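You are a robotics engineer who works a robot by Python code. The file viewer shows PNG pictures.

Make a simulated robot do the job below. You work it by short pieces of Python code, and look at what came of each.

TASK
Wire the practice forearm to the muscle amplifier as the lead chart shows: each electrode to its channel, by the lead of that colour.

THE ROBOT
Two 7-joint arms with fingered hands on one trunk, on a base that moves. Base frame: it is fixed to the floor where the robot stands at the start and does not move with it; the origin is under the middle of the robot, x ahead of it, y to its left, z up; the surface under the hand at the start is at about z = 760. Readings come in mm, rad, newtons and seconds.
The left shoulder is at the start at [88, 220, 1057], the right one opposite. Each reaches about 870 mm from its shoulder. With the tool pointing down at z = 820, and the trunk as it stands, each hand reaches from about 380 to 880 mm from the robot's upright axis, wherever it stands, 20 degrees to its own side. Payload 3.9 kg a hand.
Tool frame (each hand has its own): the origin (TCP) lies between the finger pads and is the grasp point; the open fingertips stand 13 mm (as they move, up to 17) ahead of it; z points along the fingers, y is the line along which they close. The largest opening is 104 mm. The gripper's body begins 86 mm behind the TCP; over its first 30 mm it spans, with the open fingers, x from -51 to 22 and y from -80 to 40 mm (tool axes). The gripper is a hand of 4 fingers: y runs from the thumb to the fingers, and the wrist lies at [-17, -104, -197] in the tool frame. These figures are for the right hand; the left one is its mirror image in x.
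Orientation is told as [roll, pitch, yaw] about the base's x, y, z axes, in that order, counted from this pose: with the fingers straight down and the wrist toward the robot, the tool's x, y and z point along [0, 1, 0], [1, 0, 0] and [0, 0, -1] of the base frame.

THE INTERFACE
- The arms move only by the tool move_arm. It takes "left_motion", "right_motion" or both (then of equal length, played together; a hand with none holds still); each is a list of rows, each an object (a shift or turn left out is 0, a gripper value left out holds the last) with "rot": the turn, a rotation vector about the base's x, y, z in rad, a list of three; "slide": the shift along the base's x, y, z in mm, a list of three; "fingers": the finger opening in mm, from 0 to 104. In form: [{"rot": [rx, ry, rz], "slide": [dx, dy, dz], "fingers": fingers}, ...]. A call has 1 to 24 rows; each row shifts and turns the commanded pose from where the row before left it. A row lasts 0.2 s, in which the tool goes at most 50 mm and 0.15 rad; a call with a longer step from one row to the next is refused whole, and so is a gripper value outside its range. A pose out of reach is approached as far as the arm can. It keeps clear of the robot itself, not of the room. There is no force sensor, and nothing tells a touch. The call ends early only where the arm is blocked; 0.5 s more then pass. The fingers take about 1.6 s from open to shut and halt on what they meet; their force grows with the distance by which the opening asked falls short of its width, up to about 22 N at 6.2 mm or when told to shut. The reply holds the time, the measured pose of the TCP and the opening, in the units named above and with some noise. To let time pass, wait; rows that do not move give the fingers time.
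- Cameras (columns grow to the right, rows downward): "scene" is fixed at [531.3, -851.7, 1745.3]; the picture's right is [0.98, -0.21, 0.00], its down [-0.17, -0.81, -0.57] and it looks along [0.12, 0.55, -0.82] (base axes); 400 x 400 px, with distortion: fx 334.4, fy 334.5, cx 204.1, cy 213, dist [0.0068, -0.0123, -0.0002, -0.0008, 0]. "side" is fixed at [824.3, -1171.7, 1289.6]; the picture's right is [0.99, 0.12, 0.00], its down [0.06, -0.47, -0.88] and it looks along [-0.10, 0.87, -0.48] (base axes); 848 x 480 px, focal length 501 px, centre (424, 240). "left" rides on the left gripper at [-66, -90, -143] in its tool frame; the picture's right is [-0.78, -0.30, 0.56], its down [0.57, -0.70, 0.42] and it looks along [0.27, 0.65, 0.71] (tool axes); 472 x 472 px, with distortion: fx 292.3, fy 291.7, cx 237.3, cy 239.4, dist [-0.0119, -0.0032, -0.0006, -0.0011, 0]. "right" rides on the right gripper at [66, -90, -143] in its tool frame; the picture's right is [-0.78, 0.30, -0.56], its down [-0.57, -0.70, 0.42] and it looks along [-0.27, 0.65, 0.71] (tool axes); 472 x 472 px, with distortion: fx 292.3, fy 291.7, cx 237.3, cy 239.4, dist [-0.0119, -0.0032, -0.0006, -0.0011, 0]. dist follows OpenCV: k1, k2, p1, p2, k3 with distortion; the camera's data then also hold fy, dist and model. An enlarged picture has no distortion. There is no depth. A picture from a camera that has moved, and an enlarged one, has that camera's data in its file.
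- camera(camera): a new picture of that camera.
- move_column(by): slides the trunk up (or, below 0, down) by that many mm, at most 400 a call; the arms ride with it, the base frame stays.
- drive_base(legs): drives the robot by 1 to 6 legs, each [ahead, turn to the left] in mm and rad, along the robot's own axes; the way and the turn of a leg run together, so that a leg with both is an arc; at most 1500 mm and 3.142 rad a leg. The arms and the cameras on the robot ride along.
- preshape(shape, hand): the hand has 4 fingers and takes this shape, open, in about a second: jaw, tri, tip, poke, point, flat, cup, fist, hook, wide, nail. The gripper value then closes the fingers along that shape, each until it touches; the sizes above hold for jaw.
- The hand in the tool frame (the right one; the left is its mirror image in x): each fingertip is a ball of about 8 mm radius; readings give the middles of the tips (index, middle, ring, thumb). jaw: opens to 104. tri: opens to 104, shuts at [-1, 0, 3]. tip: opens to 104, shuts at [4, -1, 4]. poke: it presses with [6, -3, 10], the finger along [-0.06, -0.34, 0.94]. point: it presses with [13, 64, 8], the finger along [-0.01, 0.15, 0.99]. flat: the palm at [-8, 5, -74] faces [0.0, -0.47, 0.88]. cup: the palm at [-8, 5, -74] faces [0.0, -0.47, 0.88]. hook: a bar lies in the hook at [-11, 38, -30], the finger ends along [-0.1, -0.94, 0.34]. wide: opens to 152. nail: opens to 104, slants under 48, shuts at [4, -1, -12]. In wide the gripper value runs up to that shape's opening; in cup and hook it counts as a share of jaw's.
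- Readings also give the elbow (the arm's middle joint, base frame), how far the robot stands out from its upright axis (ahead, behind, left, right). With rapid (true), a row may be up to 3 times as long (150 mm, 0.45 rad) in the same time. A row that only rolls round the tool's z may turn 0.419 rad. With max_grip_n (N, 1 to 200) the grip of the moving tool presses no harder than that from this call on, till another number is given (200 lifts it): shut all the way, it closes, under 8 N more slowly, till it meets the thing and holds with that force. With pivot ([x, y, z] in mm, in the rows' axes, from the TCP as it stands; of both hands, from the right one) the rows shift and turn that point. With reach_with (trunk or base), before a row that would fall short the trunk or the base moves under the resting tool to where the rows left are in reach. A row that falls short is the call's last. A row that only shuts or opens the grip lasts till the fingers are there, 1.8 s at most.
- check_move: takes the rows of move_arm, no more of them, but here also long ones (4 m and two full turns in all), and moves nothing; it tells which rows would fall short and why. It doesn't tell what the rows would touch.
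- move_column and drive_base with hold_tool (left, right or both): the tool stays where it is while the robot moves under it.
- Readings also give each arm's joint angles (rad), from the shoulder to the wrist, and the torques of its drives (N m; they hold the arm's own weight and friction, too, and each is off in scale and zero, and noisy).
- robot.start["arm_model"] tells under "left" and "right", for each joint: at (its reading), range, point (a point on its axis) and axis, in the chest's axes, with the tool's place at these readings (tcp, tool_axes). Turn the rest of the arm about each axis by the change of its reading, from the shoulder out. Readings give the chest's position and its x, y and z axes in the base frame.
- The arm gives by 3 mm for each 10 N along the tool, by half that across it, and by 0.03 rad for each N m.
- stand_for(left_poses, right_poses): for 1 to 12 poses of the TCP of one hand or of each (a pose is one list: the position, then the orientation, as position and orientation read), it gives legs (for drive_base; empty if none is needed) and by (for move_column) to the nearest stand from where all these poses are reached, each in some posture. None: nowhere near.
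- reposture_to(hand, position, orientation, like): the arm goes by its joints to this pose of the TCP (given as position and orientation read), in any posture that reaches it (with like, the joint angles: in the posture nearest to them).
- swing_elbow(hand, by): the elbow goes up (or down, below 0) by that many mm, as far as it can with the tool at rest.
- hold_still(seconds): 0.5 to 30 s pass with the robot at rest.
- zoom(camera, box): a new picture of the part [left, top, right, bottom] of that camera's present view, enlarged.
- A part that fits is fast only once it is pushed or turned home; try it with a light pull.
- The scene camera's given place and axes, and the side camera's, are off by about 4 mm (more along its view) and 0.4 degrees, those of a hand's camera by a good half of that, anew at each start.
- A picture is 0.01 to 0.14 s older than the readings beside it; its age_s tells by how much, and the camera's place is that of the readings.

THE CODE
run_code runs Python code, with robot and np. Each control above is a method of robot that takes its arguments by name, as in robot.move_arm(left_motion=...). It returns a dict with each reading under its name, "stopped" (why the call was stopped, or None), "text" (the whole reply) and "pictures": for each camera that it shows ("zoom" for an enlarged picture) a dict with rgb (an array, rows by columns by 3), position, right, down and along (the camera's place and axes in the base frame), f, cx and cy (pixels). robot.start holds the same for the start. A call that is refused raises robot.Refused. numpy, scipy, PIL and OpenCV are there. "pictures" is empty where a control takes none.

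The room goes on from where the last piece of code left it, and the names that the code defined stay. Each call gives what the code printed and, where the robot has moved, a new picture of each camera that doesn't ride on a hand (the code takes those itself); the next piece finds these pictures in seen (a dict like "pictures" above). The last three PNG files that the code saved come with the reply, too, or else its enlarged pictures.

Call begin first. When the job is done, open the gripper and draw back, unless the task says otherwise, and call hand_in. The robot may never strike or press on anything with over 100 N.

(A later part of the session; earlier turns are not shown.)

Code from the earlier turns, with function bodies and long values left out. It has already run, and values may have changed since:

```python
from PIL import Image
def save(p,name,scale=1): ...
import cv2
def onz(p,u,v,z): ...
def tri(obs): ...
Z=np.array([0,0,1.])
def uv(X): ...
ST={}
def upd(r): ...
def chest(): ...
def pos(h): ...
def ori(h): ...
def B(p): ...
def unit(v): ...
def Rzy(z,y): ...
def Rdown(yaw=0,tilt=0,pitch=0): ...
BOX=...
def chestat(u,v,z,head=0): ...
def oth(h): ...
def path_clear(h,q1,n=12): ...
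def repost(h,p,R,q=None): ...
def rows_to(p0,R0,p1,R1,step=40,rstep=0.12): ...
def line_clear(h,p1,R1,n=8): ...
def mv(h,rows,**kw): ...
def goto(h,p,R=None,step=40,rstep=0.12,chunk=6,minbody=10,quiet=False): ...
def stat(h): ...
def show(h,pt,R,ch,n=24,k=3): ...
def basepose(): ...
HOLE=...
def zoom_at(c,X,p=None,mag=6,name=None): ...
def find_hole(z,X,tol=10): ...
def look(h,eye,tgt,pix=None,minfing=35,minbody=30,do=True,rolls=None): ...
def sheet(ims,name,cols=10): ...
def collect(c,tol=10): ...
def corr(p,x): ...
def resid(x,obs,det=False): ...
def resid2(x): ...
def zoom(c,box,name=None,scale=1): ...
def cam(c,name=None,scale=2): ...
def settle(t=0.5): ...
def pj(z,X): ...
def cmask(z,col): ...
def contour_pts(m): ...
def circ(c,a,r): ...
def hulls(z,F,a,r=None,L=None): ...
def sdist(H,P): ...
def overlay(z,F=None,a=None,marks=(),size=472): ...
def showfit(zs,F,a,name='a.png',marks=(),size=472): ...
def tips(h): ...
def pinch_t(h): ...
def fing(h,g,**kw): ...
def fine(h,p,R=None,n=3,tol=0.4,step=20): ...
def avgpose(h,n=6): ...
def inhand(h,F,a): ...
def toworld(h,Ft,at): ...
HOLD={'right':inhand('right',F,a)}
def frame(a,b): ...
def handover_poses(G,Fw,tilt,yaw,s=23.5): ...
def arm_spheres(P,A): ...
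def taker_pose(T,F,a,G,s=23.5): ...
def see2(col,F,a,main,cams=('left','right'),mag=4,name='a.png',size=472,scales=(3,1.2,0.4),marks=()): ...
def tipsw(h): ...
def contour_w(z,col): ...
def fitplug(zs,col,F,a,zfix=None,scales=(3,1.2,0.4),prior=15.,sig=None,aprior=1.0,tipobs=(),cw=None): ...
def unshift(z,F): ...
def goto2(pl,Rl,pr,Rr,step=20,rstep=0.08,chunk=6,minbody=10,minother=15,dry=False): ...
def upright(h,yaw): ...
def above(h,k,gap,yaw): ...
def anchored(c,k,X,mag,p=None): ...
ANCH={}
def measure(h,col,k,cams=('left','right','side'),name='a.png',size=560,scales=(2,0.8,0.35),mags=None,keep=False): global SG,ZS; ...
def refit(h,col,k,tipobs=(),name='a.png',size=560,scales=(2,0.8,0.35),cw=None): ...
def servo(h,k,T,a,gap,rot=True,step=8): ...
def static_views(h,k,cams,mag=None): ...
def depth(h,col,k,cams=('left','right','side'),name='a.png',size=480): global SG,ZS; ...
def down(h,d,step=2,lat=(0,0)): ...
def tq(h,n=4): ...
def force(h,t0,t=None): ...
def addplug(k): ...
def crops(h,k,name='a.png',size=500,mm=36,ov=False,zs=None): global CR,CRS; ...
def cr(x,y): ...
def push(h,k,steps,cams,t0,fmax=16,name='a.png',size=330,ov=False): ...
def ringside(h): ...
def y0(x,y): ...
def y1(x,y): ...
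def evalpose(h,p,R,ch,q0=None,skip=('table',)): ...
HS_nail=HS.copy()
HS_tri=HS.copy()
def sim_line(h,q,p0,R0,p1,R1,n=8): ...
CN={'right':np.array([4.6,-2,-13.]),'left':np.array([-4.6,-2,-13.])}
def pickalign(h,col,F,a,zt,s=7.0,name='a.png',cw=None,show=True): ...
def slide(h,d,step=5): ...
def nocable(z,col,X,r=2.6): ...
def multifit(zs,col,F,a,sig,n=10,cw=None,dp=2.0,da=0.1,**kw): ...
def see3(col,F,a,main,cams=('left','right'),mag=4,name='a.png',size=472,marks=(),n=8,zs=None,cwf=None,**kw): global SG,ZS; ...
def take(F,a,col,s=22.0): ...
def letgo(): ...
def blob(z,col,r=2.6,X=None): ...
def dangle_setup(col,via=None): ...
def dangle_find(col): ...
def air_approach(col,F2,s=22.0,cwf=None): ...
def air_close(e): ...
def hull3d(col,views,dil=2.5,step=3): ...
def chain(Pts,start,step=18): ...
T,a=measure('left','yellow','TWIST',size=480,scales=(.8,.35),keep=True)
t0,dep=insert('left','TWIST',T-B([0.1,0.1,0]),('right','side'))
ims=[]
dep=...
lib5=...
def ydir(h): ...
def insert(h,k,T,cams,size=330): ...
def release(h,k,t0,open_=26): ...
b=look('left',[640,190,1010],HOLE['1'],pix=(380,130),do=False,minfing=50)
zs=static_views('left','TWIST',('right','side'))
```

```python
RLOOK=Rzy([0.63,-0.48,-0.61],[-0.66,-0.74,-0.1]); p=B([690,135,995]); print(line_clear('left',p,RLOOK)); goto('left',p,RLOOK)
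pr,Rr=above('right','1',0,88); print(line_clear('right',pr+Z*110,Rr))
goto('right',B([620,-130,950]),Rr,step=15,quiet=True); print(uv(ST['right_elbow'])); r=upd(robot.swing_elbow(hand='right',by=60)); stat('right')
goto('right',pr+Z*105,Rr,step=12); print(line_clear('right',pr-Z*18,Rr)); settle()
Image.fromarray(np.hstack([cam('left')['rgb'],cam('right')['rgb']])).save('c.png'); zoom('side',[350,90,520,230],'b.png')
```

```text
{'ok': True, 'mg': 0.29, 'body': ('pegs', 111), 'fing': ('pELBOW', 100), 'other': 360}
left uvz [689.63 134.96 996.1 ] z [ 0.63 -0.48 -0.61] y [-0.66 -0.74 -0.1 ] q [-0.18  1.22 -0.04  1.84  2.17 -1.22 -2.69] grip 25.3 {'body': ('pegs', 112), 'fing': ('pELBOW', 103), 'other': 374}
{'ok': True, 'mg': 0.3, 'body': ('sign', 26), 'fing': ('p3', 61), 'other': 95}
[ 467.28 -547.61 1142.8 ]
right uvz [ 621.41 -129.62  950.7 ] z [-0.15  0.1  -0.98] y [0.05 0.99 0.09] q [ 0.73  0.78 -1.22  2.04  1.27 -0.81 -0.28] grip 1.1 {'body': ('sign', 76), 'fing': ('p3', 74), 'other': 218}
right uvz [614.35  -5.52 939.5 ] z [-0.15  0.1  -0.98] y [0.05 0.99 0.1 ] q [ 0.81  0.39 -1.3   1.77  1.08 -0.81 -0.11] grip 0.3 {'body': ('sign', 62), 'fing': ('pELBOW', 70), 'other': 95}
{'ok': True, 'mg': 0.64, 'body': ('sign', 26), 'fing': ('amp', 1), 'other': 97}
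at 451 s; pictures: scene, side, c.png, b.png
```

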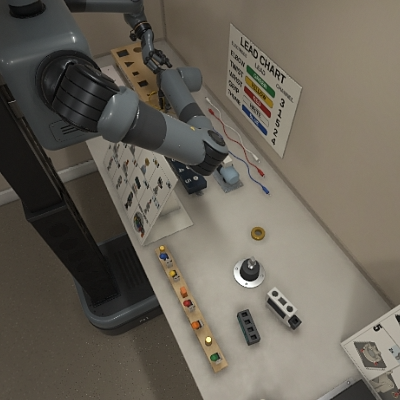

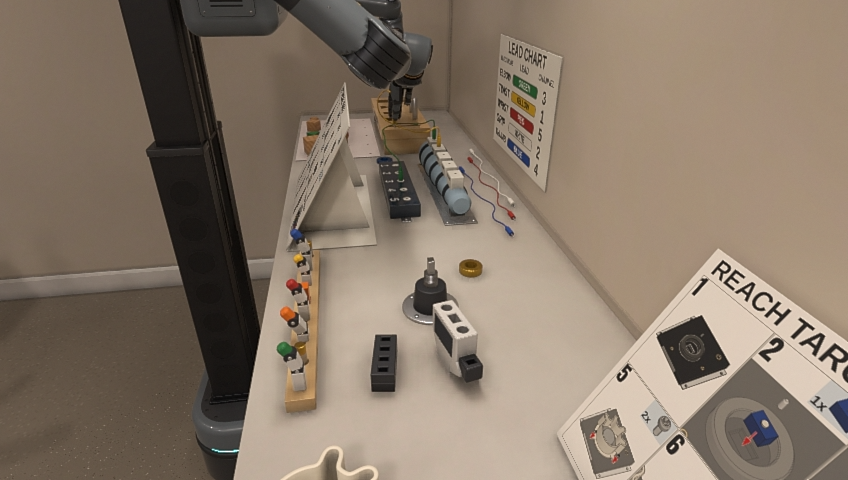

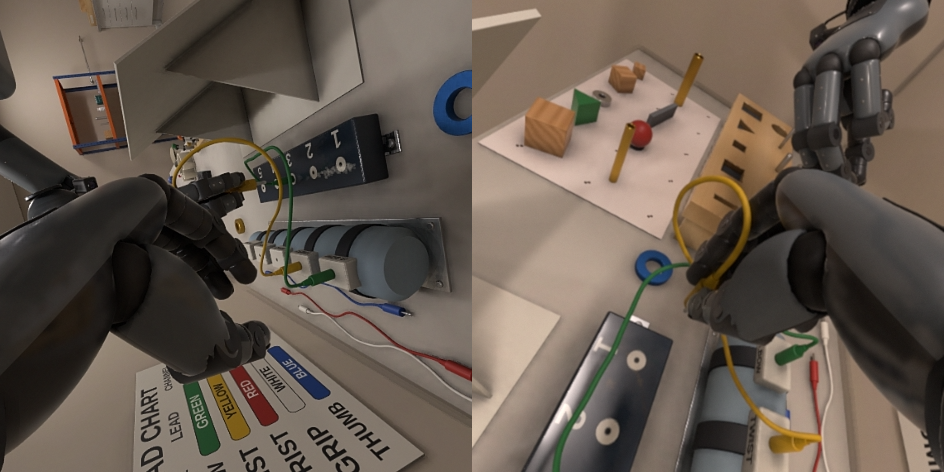

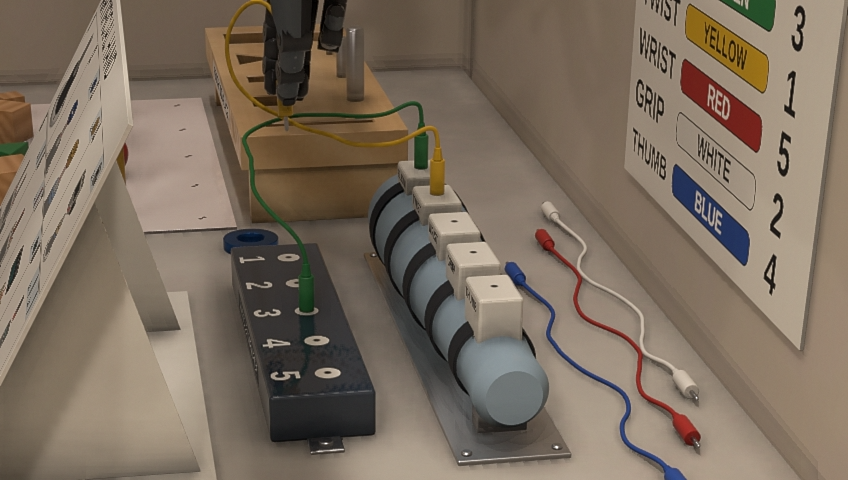

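```python
r=upd(robot.swing_elbow(hand='right',by=40))
goto('right',pr+Z*105+B([3,-22,0]),Rr,step=10,quiet=True); goto('right',pr+Z*40+B([3,-22,0]),Rr,step=10,quiet=True); fing('right',0,max_grip_n=20); goto('right',pr+Z*16,Rr,step=8); settle()
ANCH.clear(); T,a=measure('right','yellow','1',size=400,name='b.png'); crops('right','1',size=450)
Image.fromarray(np.hstack([cam('left')['rgb'],cam('right')['rgb']])).save('c.png')
```

```text
right uvz [613.91  -7.05 847.4 ] z [-0.15  0.09 -0.98] y [0.04 1.   0.09] q [ 0.87  0.32 -1.52  1.53  1.19 -0.56 -0.19] grip 0.3 {'body': ('pTWIST', 44), 'fing': ('amp', 33), 'other': 115}
[('left', [2.1, 1.0]), ('right', [0.7, 0.5]), ('side', [0.1, 0.1])]
tip-hole [ 1.76  2.92 11.83] axis [ 0.03 -0.15 -0.99] inl [46, 198, 92] off [[0.1, -0.0], [0.1, 0.2], [-0.2, -0.1]] inhand [-4.88  7.07 25.24] [-0.19 -0.23  0.95]
at 458 s; pictures: scene, side, b.png, a.png, c.png
```

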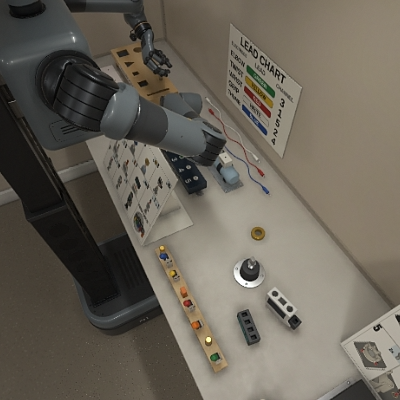

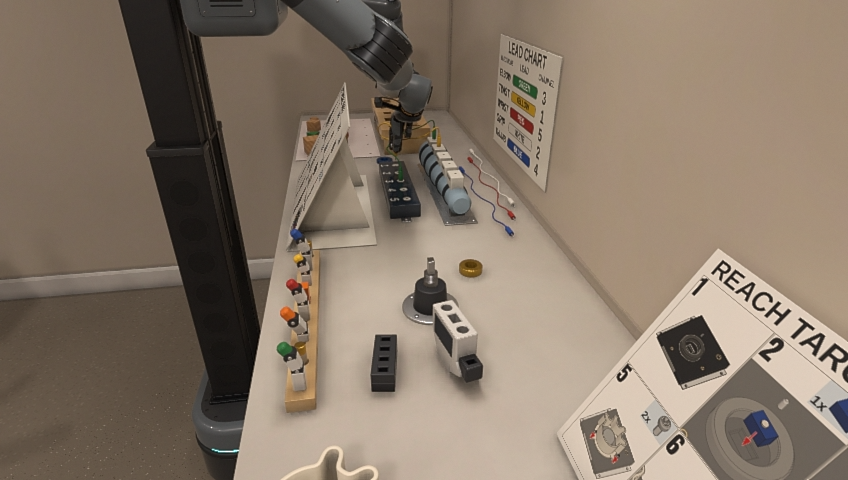

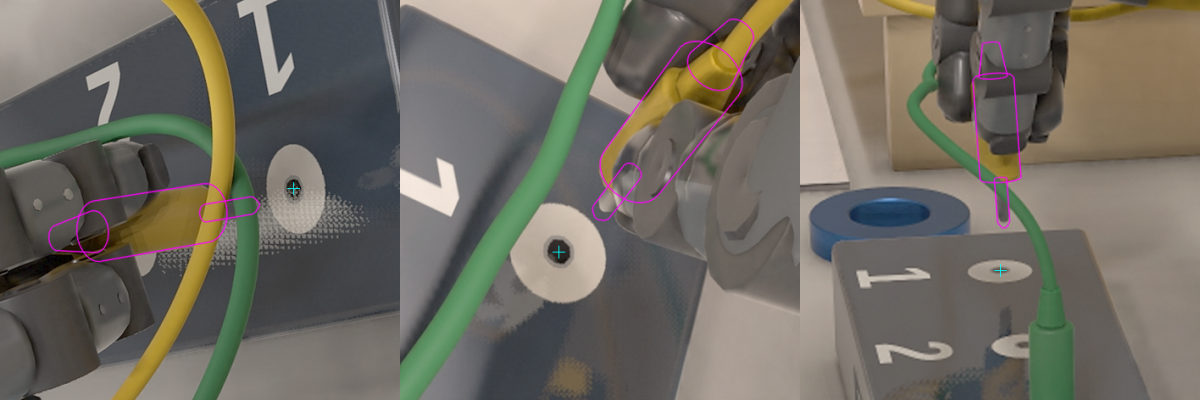

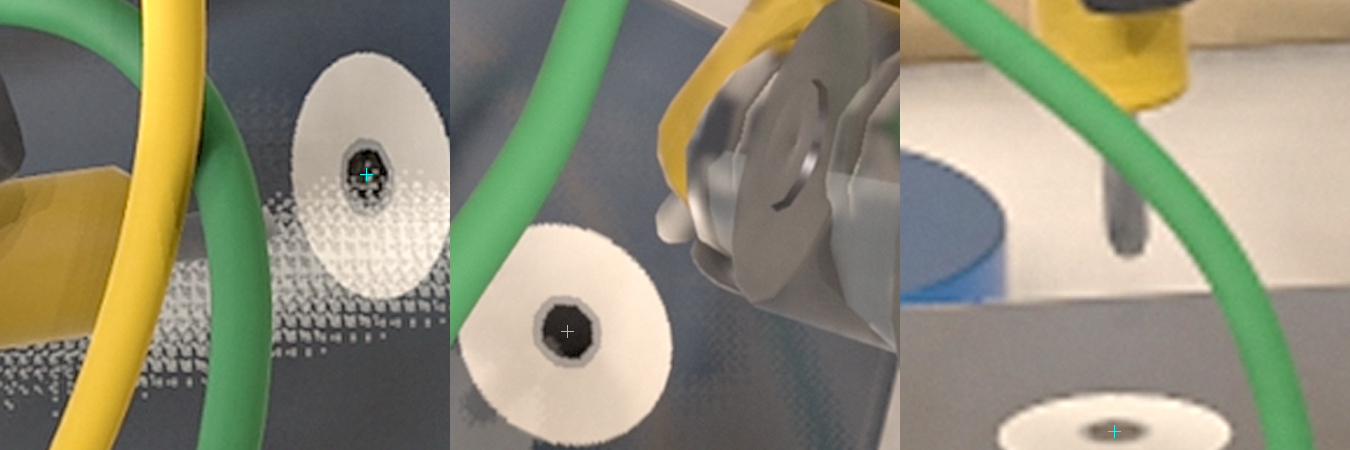

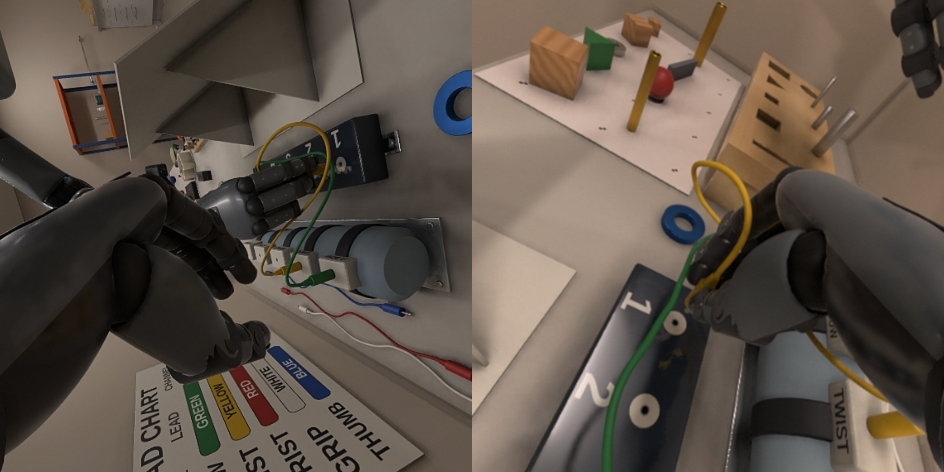

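```python
HOLD['right']=(np.array([-3.5,3.5,23.5]),unit([-0.15,-0.09,0.98]))
Fq=toworld('right',*HOLD['right'])[0]
cw=[nocable(ZS[0],'yellow',Fq,3.5),contour_w(ZS[1],'yellow'),contour_w(ZS[2],'yellow')]
T,a=refit('right','yellow','1',tipobs=[cr(679,222),cr(1127,236)],size=450,name='b.png',cw=cw); print(tips('right').ravel())
```

```text
tip-hole [ 2.36  5.34 12.11] axis [ 0.06 -0.01 -1.  ] inl [140, 183, 107] off [[0.2, 0.1], [0.0, 0.3], [-0.3, -0.3]] inhand [-4.96  7.68 24.87] [-0.22 -0.1   0.97]
[  8.7  13.9   5.  -10.9  -0.2   1.4 -30.1  -4.1 -63.8  -2.5  -4.2   1.6]
at 458 s; pictures: b.png
```

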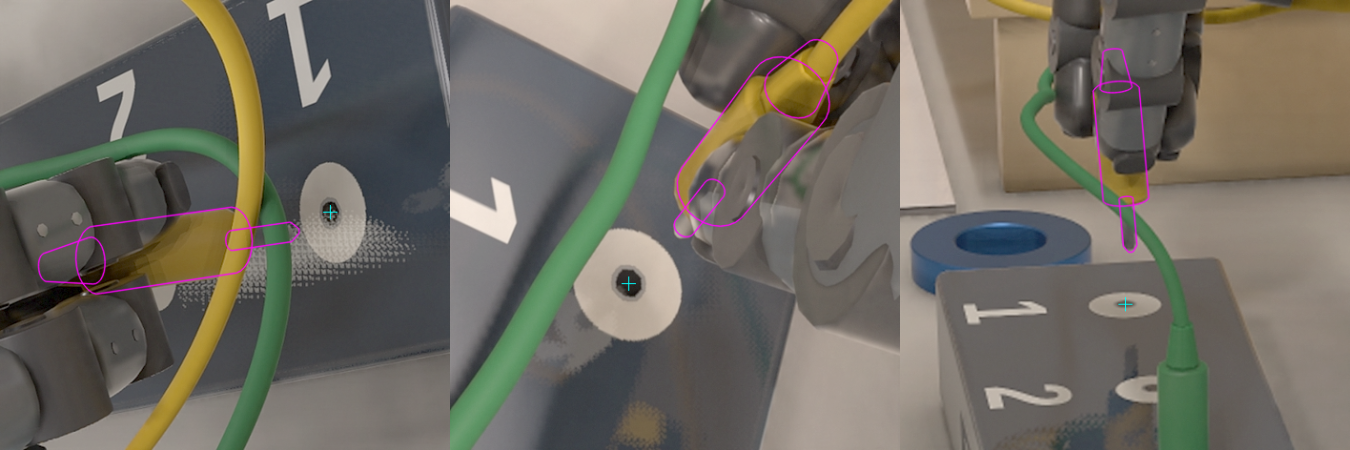

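```python
lib5+=r'''
def remeasure(h,col,k,cams=('left','right','side'),size=450):
    global ZS,SG
    F,a=toworld(h,*HOLD[h]); ZS=[];SG=[];info=[]
    for c in cams:
        d=np.linalg.norm(F-cam(c)['position']); span=np.linalg.norm(F-B(HOLE[k]))+38
        z,ok=anchored(c,k,F-a*14,min(12 if c=='side' else 7,(480/501 if c=='side' else 472/292)*d/span))
        if z is None: continue
        if not ok and c in ANCH and c!=h:
            s=z['f']/np.linalg.norm(B(HOLE[k])-z['position']); z=dict(z,cx=z['cx']+ANCH[c][0]*s,cy=z['cy']+ANCH[c][1]*s); ok=None
        z['cam']=c; ZS.append(z); SG.append(0.15 if ok else ((0.15 if c=='side' else 0.8) if ok is None else 1.5)); info.append((c,np.round(ANCH[c],1).tolist() if ok else ok))
    print(info); crops(h,k,size=size)
'''
exec(lib5)
servo('right','1',T,a,7); remeasure('right','yellow','1'); print(tips('right').ravel())
```

```text
cmd [ 0.02 -5.84 -5.16] read [ 0.41 -6.47 -5.1 ]
[('left', [2.1, 1.1]), ('right', [1.4, 1.2]), ('side', [0.1, 0.2])]
[  8.7  13.9   5.  -10.9  -0.2   1.4 -30.1  -4.1 -63.8  -2.5  -4.2   1.6]
at 459 s; pictures: scene, side, a.png
```

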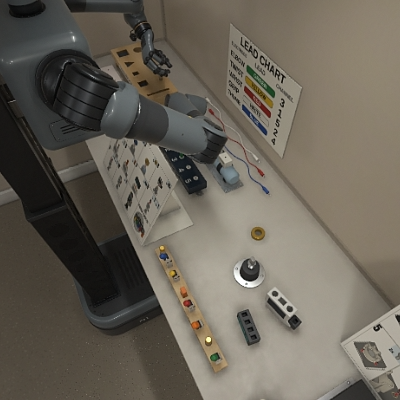

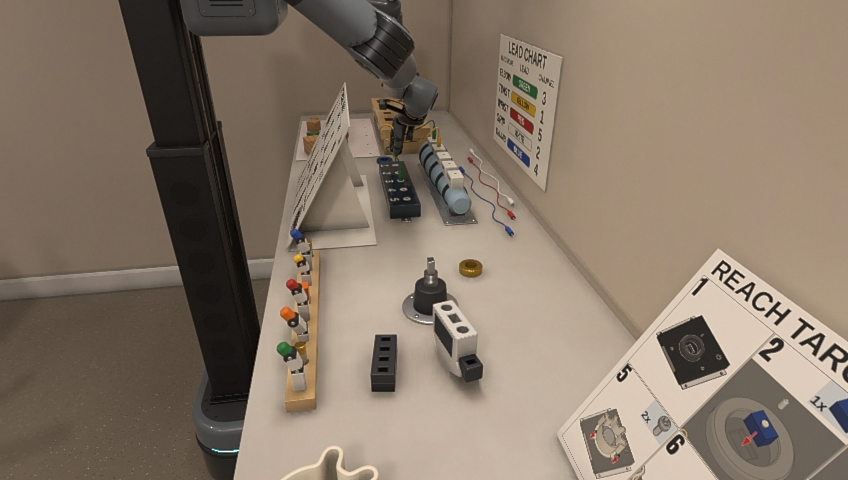

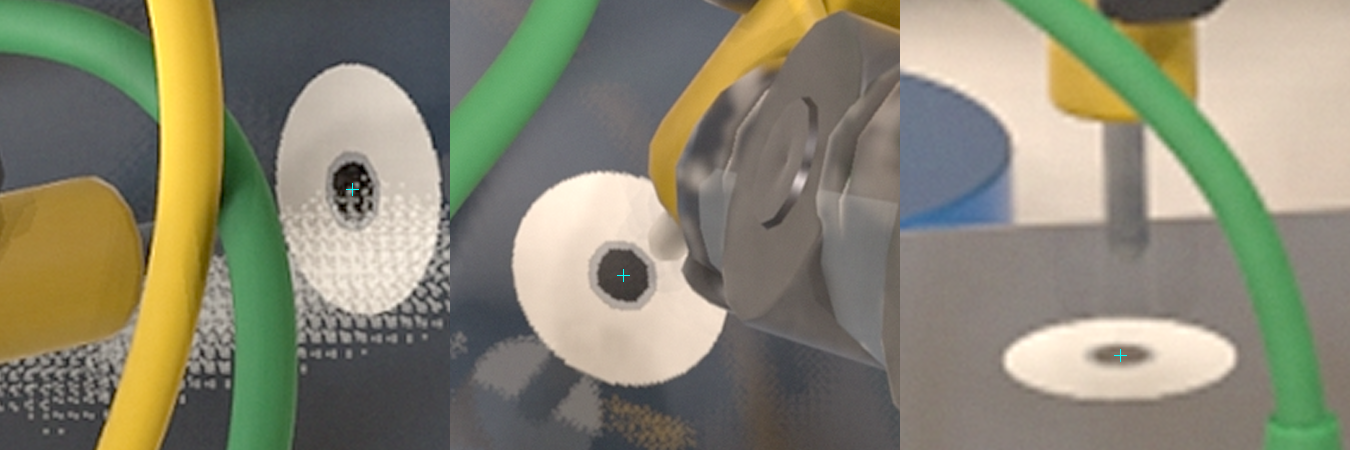

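```python
Fq=toworld('right',*HOLD['right'])[0]
cw=[nocable(ZS[0],'yellow',Fq,3.5),contour_w(ZS[1],'yellow'),contour_w(ZS[2],'yellow')]
T,a=refit('right','yellow','1',tipobs=[cr(671,238),cr(1128,243)],size=350,name='b.png',cw=cw,scales=(1,.4))
if np.linalg.norm((uv(T)-HOLE['1'])[:2])<2 and a[2]<-0.997: t0,dep=insert('right','1',T,('left','side'))
```

```text
tip-hole [ 0.85 -1.11  7.97] axis [ 0.01  0.01 -1.  ] inl [157, 191, 105] off [[0.0, 0.1], [-0.0, -0.0], [-0.1, 0.0]] inhand [-4.95  7.2  23.87] [-0.22 -0.08  0.97]
cmd depth 3.0 z 831.3 F [ 0.23 -0.96  0.62] grip 0.3
cmd depth 6.0 z 829.7 F [-0.21 -0.86  3.27] grip 0.3
cmd depth 13.0 z 824.4 F [-0.21 -0.76  8.23] grip 0.3
cmd depth 17.0 z 820.9 F [ 0.18 -0.55  7.81] grip 0.3
cmd depth 20.0 z 818.7 F [-0.1  -1.38 11.13] grip 0.3
cmd depth 22.0 z 818.3 F [-0.1  -0.75 12.95] grip 0.3
at 469 s; pictures: scene, side, b.png, a.png
```

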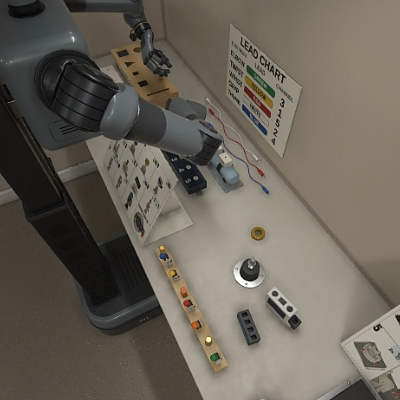

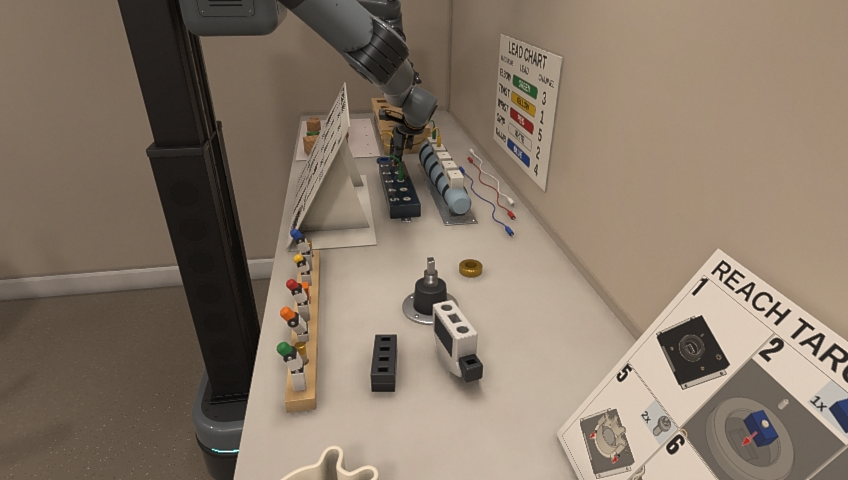

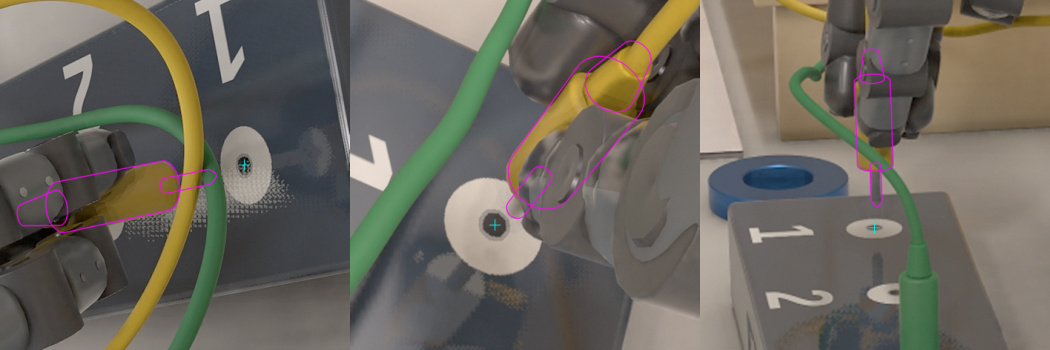

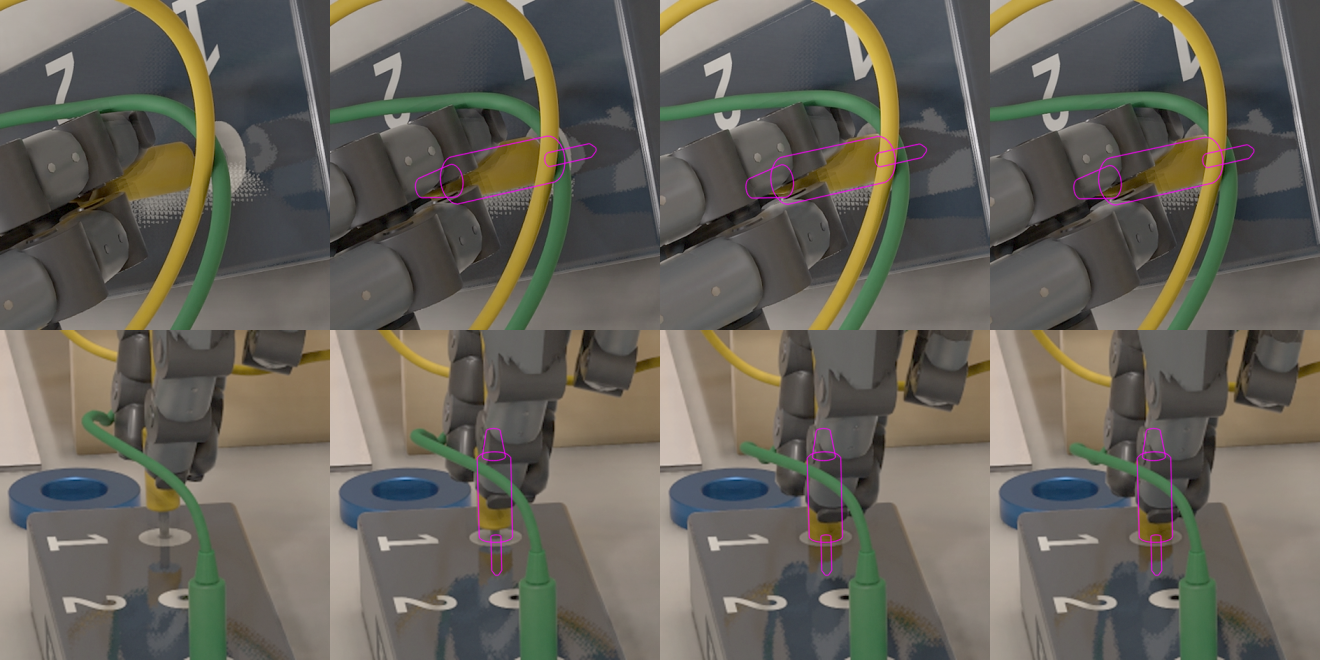

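```python
release('right','1',t0,28); ims=[]
goto('right',pos('right')+B([10,0,22]),step=6,quiet=True); ims.append(cam('left')['rgb'][60:330,130:430])
goto('right',pos('right')+B([14,-14,45]),step=10,quiet=True); ims.append(cam('left')['rgb'][60:330,130:430])
goto('right',pos('right')+B([10,-25,70]),step=12,quiet=True); settle(); ims.append(cam('left')['rgb'][60:330,130:430]); addplug('1')
Image.fromarray(np.hstack(ims)).resize((1500,450),Image.LANCZOS).save('a.png'); zoom('side',[350,90,520,230],'b.png')
```

```text
unloaded [-0.16 -1.32  2.03] pull [-0.53 -1.26 -3.32] z 821.2
at 480 s; pictures: scene, side, a.png, b.png
```

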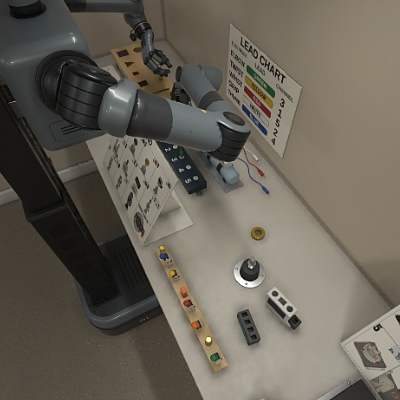

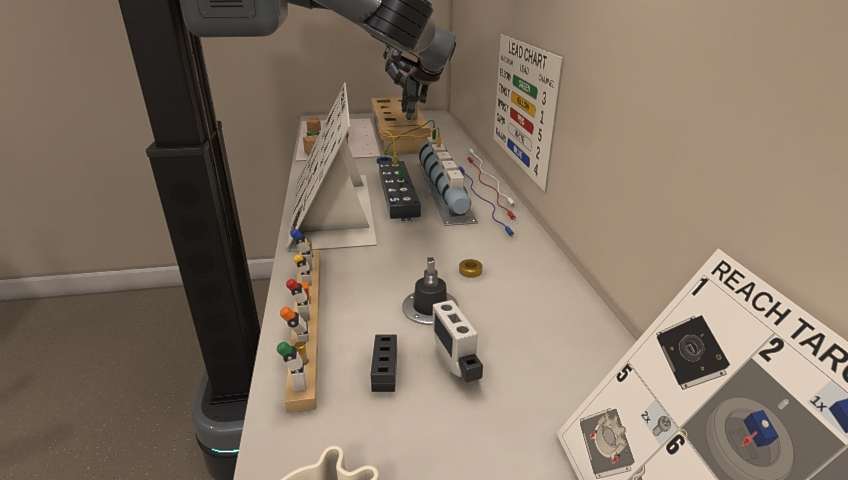

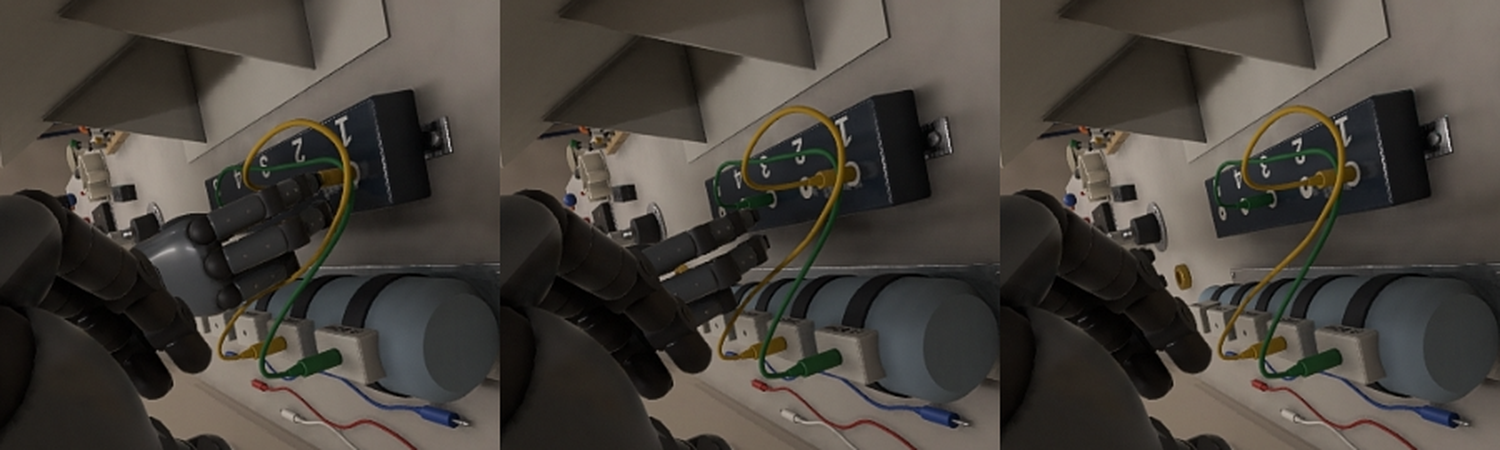

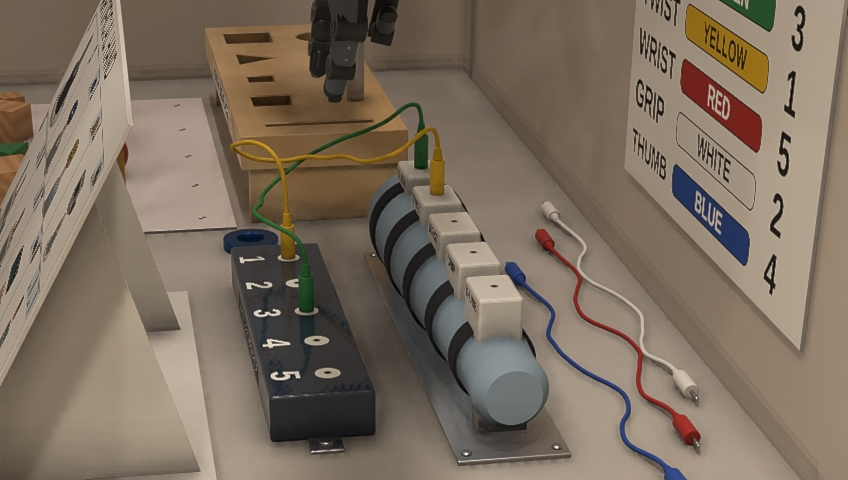

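```python
goto('right',B([690,-250,1030]),Rdown(50),quiet=True); goto('left',B([740,110,1100]),Rdown(-60),quiet=True)
upd(robot.preshape(shape='nail',hand='right')); fing('right',20); HS=HS_nail
W=[]
for p,yaw in [([800,-330,960],20),([830,-400,900],30)]:
    goto('right',B(p),Rdown(yaw)); settle(); W.append(cam('right'))
W2=zoom_at('right',B([885,-260,765]),None,2.2); W3=zoom('side',[480,170,560,240])
Image.fromarray(np.hstack([cv2.resize(p['rgb'],None,fx=1.5,fy=1.5,interpolation=cv2.INTER_CUBIC) for p in W])).save('a.png'); save(W2,'b.png',1.5); save(W3,'c.png')
```

```text
right uvz [ 801.69 -330.28  959.  ] z [-0. -0. -1.] y [ 0.94  0.34 -0.  ] q [ 0.66  1.05 -1.16  1.94  0.51 -0.84  0.95] grip 20.7 {'body': ('wall', 87), 'fing': ('wall', 74), 'other': 335}
right uvz [ 829.07 -401.97  899.4 ] z [-0.  0. -1.] y [ 0.87  0.5  -0.  ] q [ 0.73  1.09 -1.29  1.68  0.8  -0.48  0.56] grip 20.7 {'body': ('wall', 59), 'fing': ('wall', 46), 'other': 423}
at 492 s; pictures: scene, side, a.png, b.png, c.png
```

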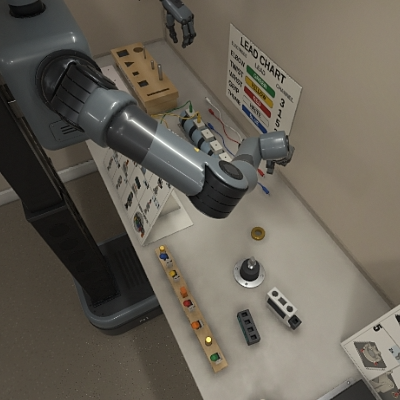

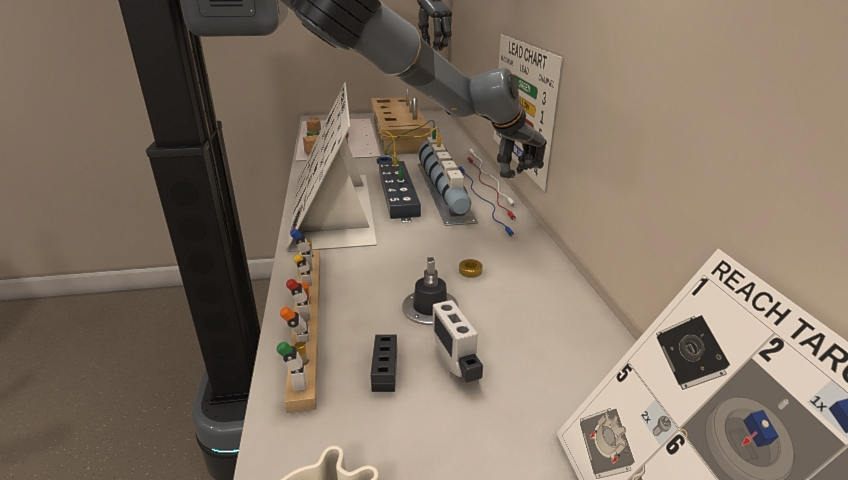

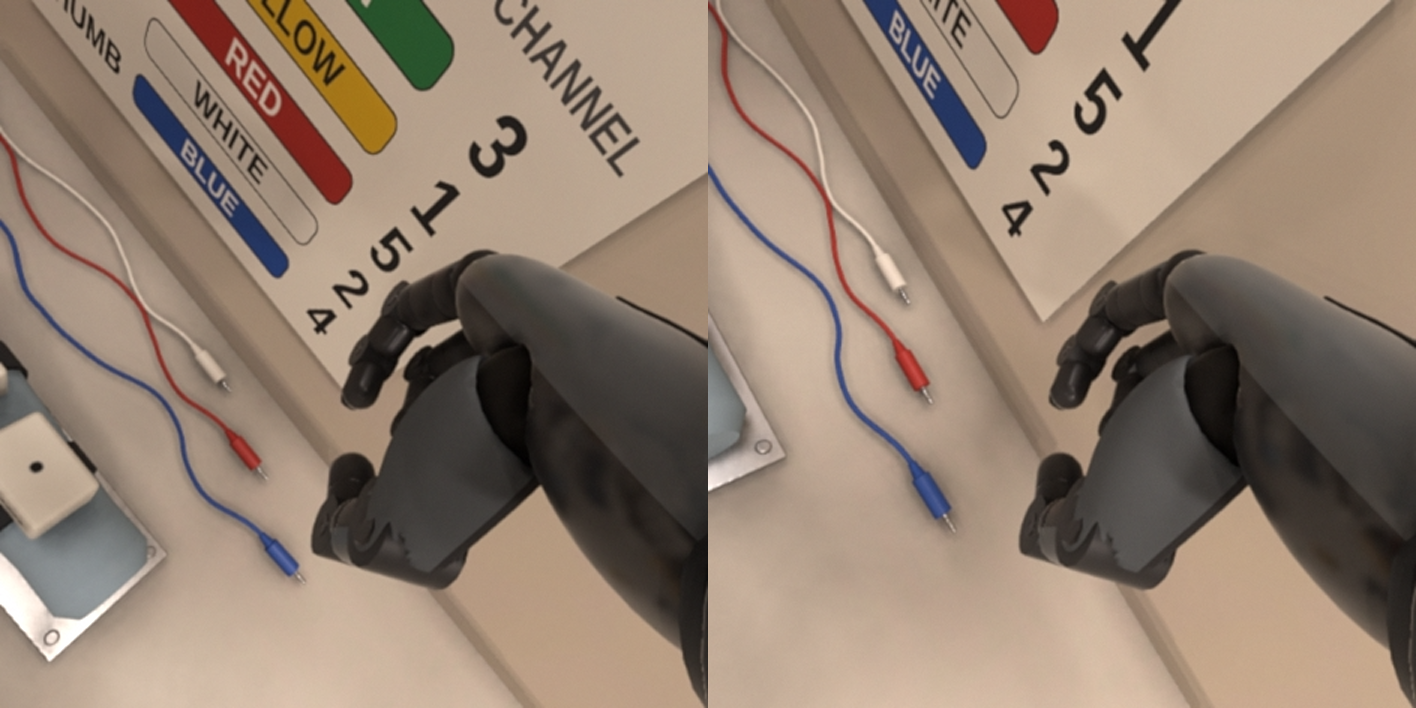

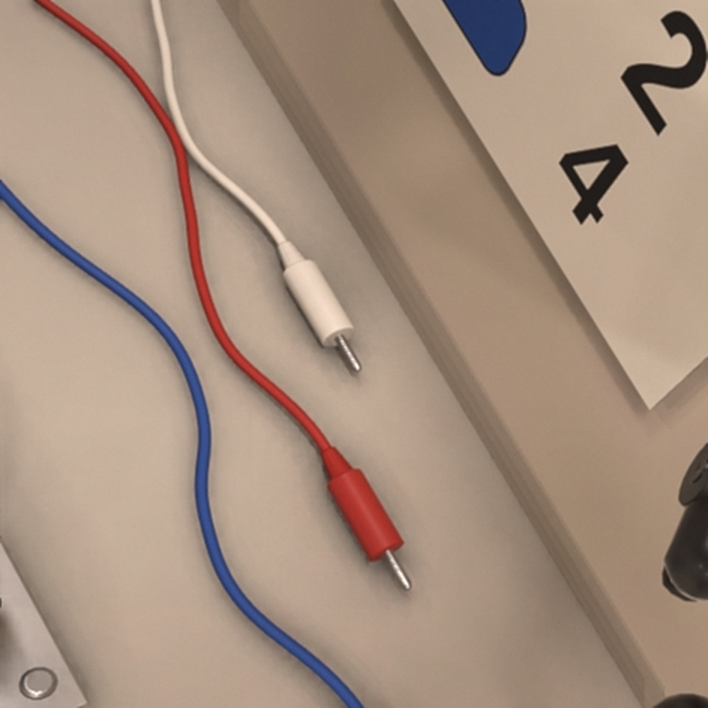

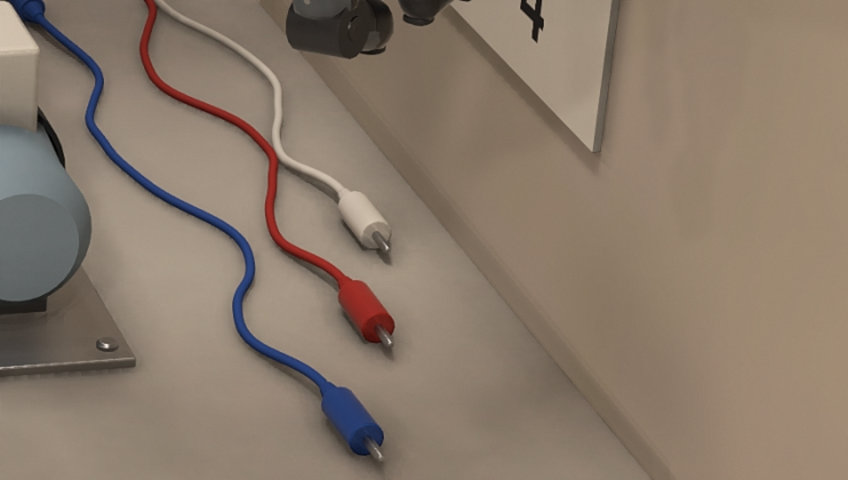

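```python
def w2(x,y): return (W2,x/1.5-.17,y/1.5-.17)
for n,o in dict(chart=[w2(651,409),(W3,594,152)],wtip=[w2(357,369),(W3,386,249)],rtip=[w2(407,586),(W3,388,343)],four=[w2(596,219),(W3,538,39)]).items():
    X,e=tri(o); print(n,uv(X),e)
print('edge',uv(onz(*w2(440,385),760)),uv(onz(*w2(645,705),760)),uv(onz(W3,650,478,760)),uv(onz(W3,450,238,760)))
print('red cable',[uv(onz(*w2(x,y),762)).round() for x,y in [(183,160),(197,270),(235,358),(300,412)]])
Fr,ar,inl,_=fitplug([W2],'red',B([861,-325,765.7]),B([0,-1,0]),zfix=765.7,sig=[.05]); print(uv(Fr),uv(ar),inl)
print(uv(onz(*w2(337,337),765.7)),uv(onz(*w2(283,243),765.7)))
```

```text
chart [ 928.86 -332.84  829.95] [0.5, 0.5]
wtip [ 882.9  -265.24  766.1 ] [0.72, 0.72]
rtip [ 858.65 -340.42  766.31] [0.49, 0.49]
four [ 929.04 -276.21  850.84] [1.31, 1.31]
edge [ 911.61 -276.98  760.  ] [ 916.45 -414.13  760.  ] [ 916.32 -436.84  760.  ] [ 915.44 -246.26  760.  ]
red cable [array([ 868., -173.,  762.]), array([ 852., -216.,  762.]), array([ 849., -249.,  762.]), array([ 859., -273.,  762.])]
[ 858.41 -327.01  765.6 ] [ 0.01 -1.    0.  ] [139]
[ 881.93 -251.97  765.7 ] [ 882.43 -213.13  765.7 ]
at 492 s; pictures: none, as the robot has not moved
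```

```python
lib5+=r'''
def edgepts(z,F,a,w=1.5,thr=2.0):
    s=z['f']/np.linalg.norm(F-z['position']); L=np.log(cv2.GaussianBlur(z['rgb'].astype(np.float32).mean(2),(0,0),1.2)+25)*100
    hs=hulls(z,F,a); out=[]; H_,W_=L.shape; ts=np.arange(-w*s,w*s+.01,0.5)
    for j in (0,1):
        H=hs[j]; E=np.roll(H,-1,0)-H; l=np.linalg.norm(E,axis=1); cum=np.r_[0,np.cumsum(l)]; d=np.arange(0,cum[-1],0.35*s); i=np.clip(np.searchsorted(cum,d,side='right')-1,0,len(l)-1)
        P=H[i]+E[i]*((d-cum[i])/(l[i]+1e-9))[:,None]; N=np.c_[E[i,1],-E[i,0]]/(l[i,None]+1e-9); N*=np.sign(((P-H.mean(0))*N).sum(1))[:,None]
        k=sdist(hs[1-j],P)>0.6*s; P=P[k]; N=N[k]
        if len(P)==0: continue
        Q=(P[:,None,:]+N[:,None,:]*ts[None,:,None]).astype(np.float32); pr=cv2.remap(L,Q[...,0],Q[...,1],cv2.INTER_LINEAR,borderMode=cv2.BORDER_REPLICATE)
        g=-(pr[:,2:]-pr[:,:-2]); g=np.where(g>0,g,-0.5*g); sc=np.sqrt(g)*np.exp(-(ts[1:-1]/(w*s))**2); b=sc.argmax(1); ii=np.arange(len(P))
        inner=cv2.remap(L,*(P-N*1.2*s+N*ts[1:-1][b][:,None]).astype(np.float32).T[:,:,None],cv2.INTER_LINEAR,borderMode=cv2.BORDER_REPLICATE)[:,0]
        ok=(g[ii,b]>thr*0.4)&(inner>np.percentile(L,97)-55)&(b>0)&(b<len(ts)-3); out.append((P+N*ts[1:-1][b][:,None])[ok])
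    P=np.vstack(out) if out else np.zeros((0,2)); return P,np.ones(len(P),bool)
def fitwhite(zs,F,a,sig,ws=(2.0,1.2,0.7),**kw):
    cur=zs
    for w in ws:
        cw=[edgepts(z,F,a,w) for z in cur]
        F,a,inl,cur=fitplug(zs,'white',F,a,sig=sig,cw=cw,scales=(max(w*0.8,0.9),0.45),**kw)
    return F,a,inl,cur
'''
exec(lib5)
BOX['wall']=([932,-2000,0],[1100,2000,2500]); BOX['chart']=([928,-335,828],[940,120,1160])
Fw,aw,inl,zs=fitwhite([W2],B([882,-252,765.7]),B([0,-1,0]),[.05],zfix=765.7); print(uv(Fw),uv(aw),inl); showfit(zs,Fw,aw,'b.png',size=400)
upd(robot.move_column(by=-50)); R=Rdown(0); fing('right',19)
G=Fw-aw*7+Z*3.3; pP=G-R@CN['right']; evalpose('right',pP,R,chest())
goto('right',pP+B([-30,-30,120]),R,step=20); evalpose('right',pP,R,chest())
goto('right',pP+B([-14,0,30]),R,step=12,minbody=0); settle()
z1=zoom_at('side',pos('right')+B([25,0,25]),None,7); save(z1,'a.png')
for uu,zz in [(932,pos('right')[2]+42),(915,pos('right')[2]+42)]: print(pj(z1,B([uu,uv(pos('right'))[1]+10,zz])))
```

```text
[ 882.39 -252.27  765.83] [ 0.01 -1.   -0.01] [273]
True [ 0.68  0.3  -1.14  0.98  0.16 -0.76  1.22] 0.71 [(-8, 'wall', 1), (2, 'sign', 25), (6, 'chart', 0), (17, 'elec', 24)]
right uvz [ 853.91 -280.26  876.9 ] z [-0.  0. -1.] y [ 1.    0.01 -0.  ] q [ 0.71  0.69 -1.15  1.63  0.33 -1.07  1.24] grip 19.8 {'body': ('chart', 42), 'fing': ('chart', 18), 'other': 248}
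True [ 0.73  0.36 -1.26  1.01  0.22 -0.76  1.31] 0.76 [(-8, 'wall', 1), (6, 'chart', 0), (17, 'elec', 24), (19, 'sign', 25)]
right uvz [ 869.45 -250.1   785.6 ] z [ 0. -0. -1.] y [ 1. -0.  0.] q [ 0.71  0.45 -1.24  1.22  0.21 -0.87  1.32] grip 19.8 {'body': ('chart', 26), 'fing': ('chart', 2), 'other': 249}
[517.62 179.01]
[472.61 181.72]
at 499 s; pictures: scene, side, b.png, a.png
```

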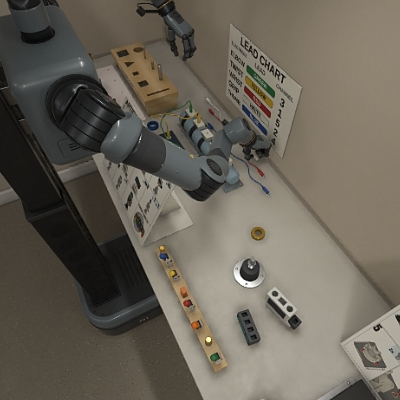

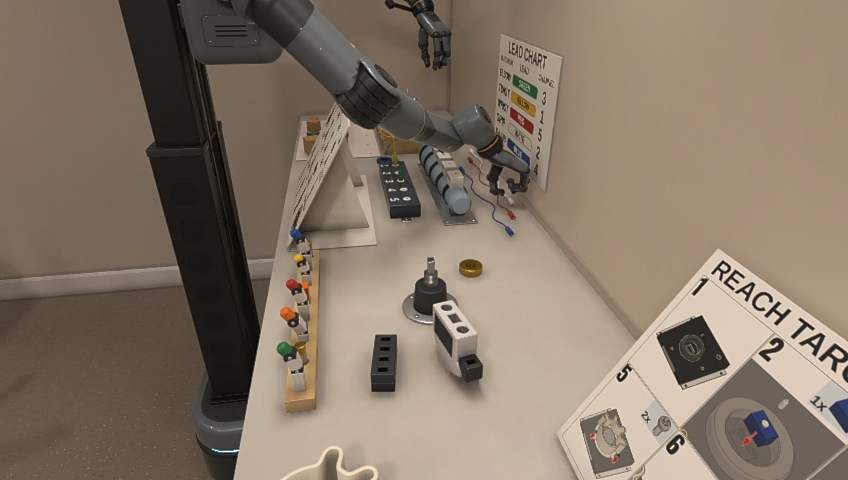

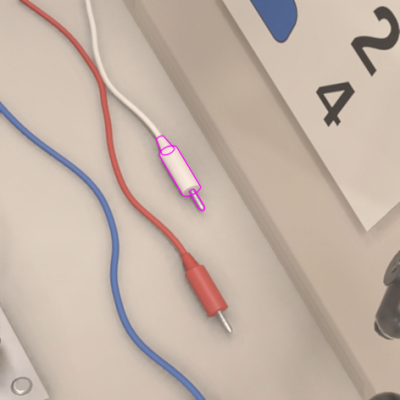

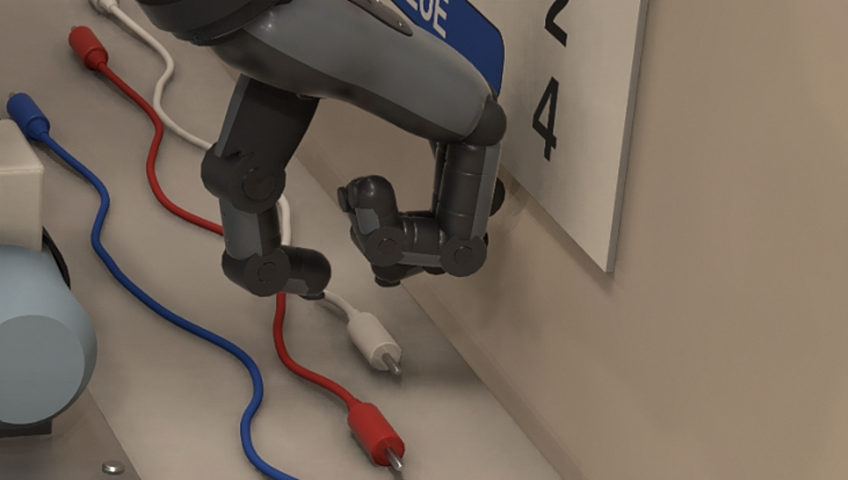

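```python
goto('right',B([820,-270,850]),R,step=12,minbody=0)
upd(robot.preshape(shape='tip',hand='right')); fing('right',28); HS=HS_tri; print(tips('right'),ST['right_grip_width'])
goto('right',B([868,-250,800]),R,step=12,minbody=0); settle()
z1=zoom_at('side',pos('right')+B([25,0,25]),None,7); save(z1,'a.png')
for uu in [932,905]: print(pj(z1,B([uu,uv(pos('right'))[1]+1,pos('right')[2]+32])))
z2=zoom_at('right',Fw-aw*10+Z*10,None,3); showfit([z2],Fw,aw,'b.png',marks=tipsw('right'))
```

```text
right uvz [ 821.32 -270.59  849.8 ] z [ 0.  0. -1.] y [ 1. -0.  0.] q [ 0.62  0.67 -1.17  1.66  0.21 -1.08  1.31] grip 19.8 {'body': ('sign', 51), 'fing': ('elec', 20), 'other': 248}
[[  7.   18.    3.7]
 [-11.1  -3.9 -46.5]
 [-30.   -6.8 -56.1]
 [ -0.5 -20.5   3.4]] 26.9
right uvz [ 869.35 -250.07  801.1 ] z [-0.  0. -1.] y [ 1. -0. -0.] q [ 0.71  0.48 -1.22  1.28  0.23 -0.91  1.3 ] grip 26.6 {'body': ('chart', 29), 'fing': ('chart', 18), 'other': 255}
[528.92 214.35]
[456.26 218.72]
at 507 s; pictures: scene, side, a.png, b.png
```

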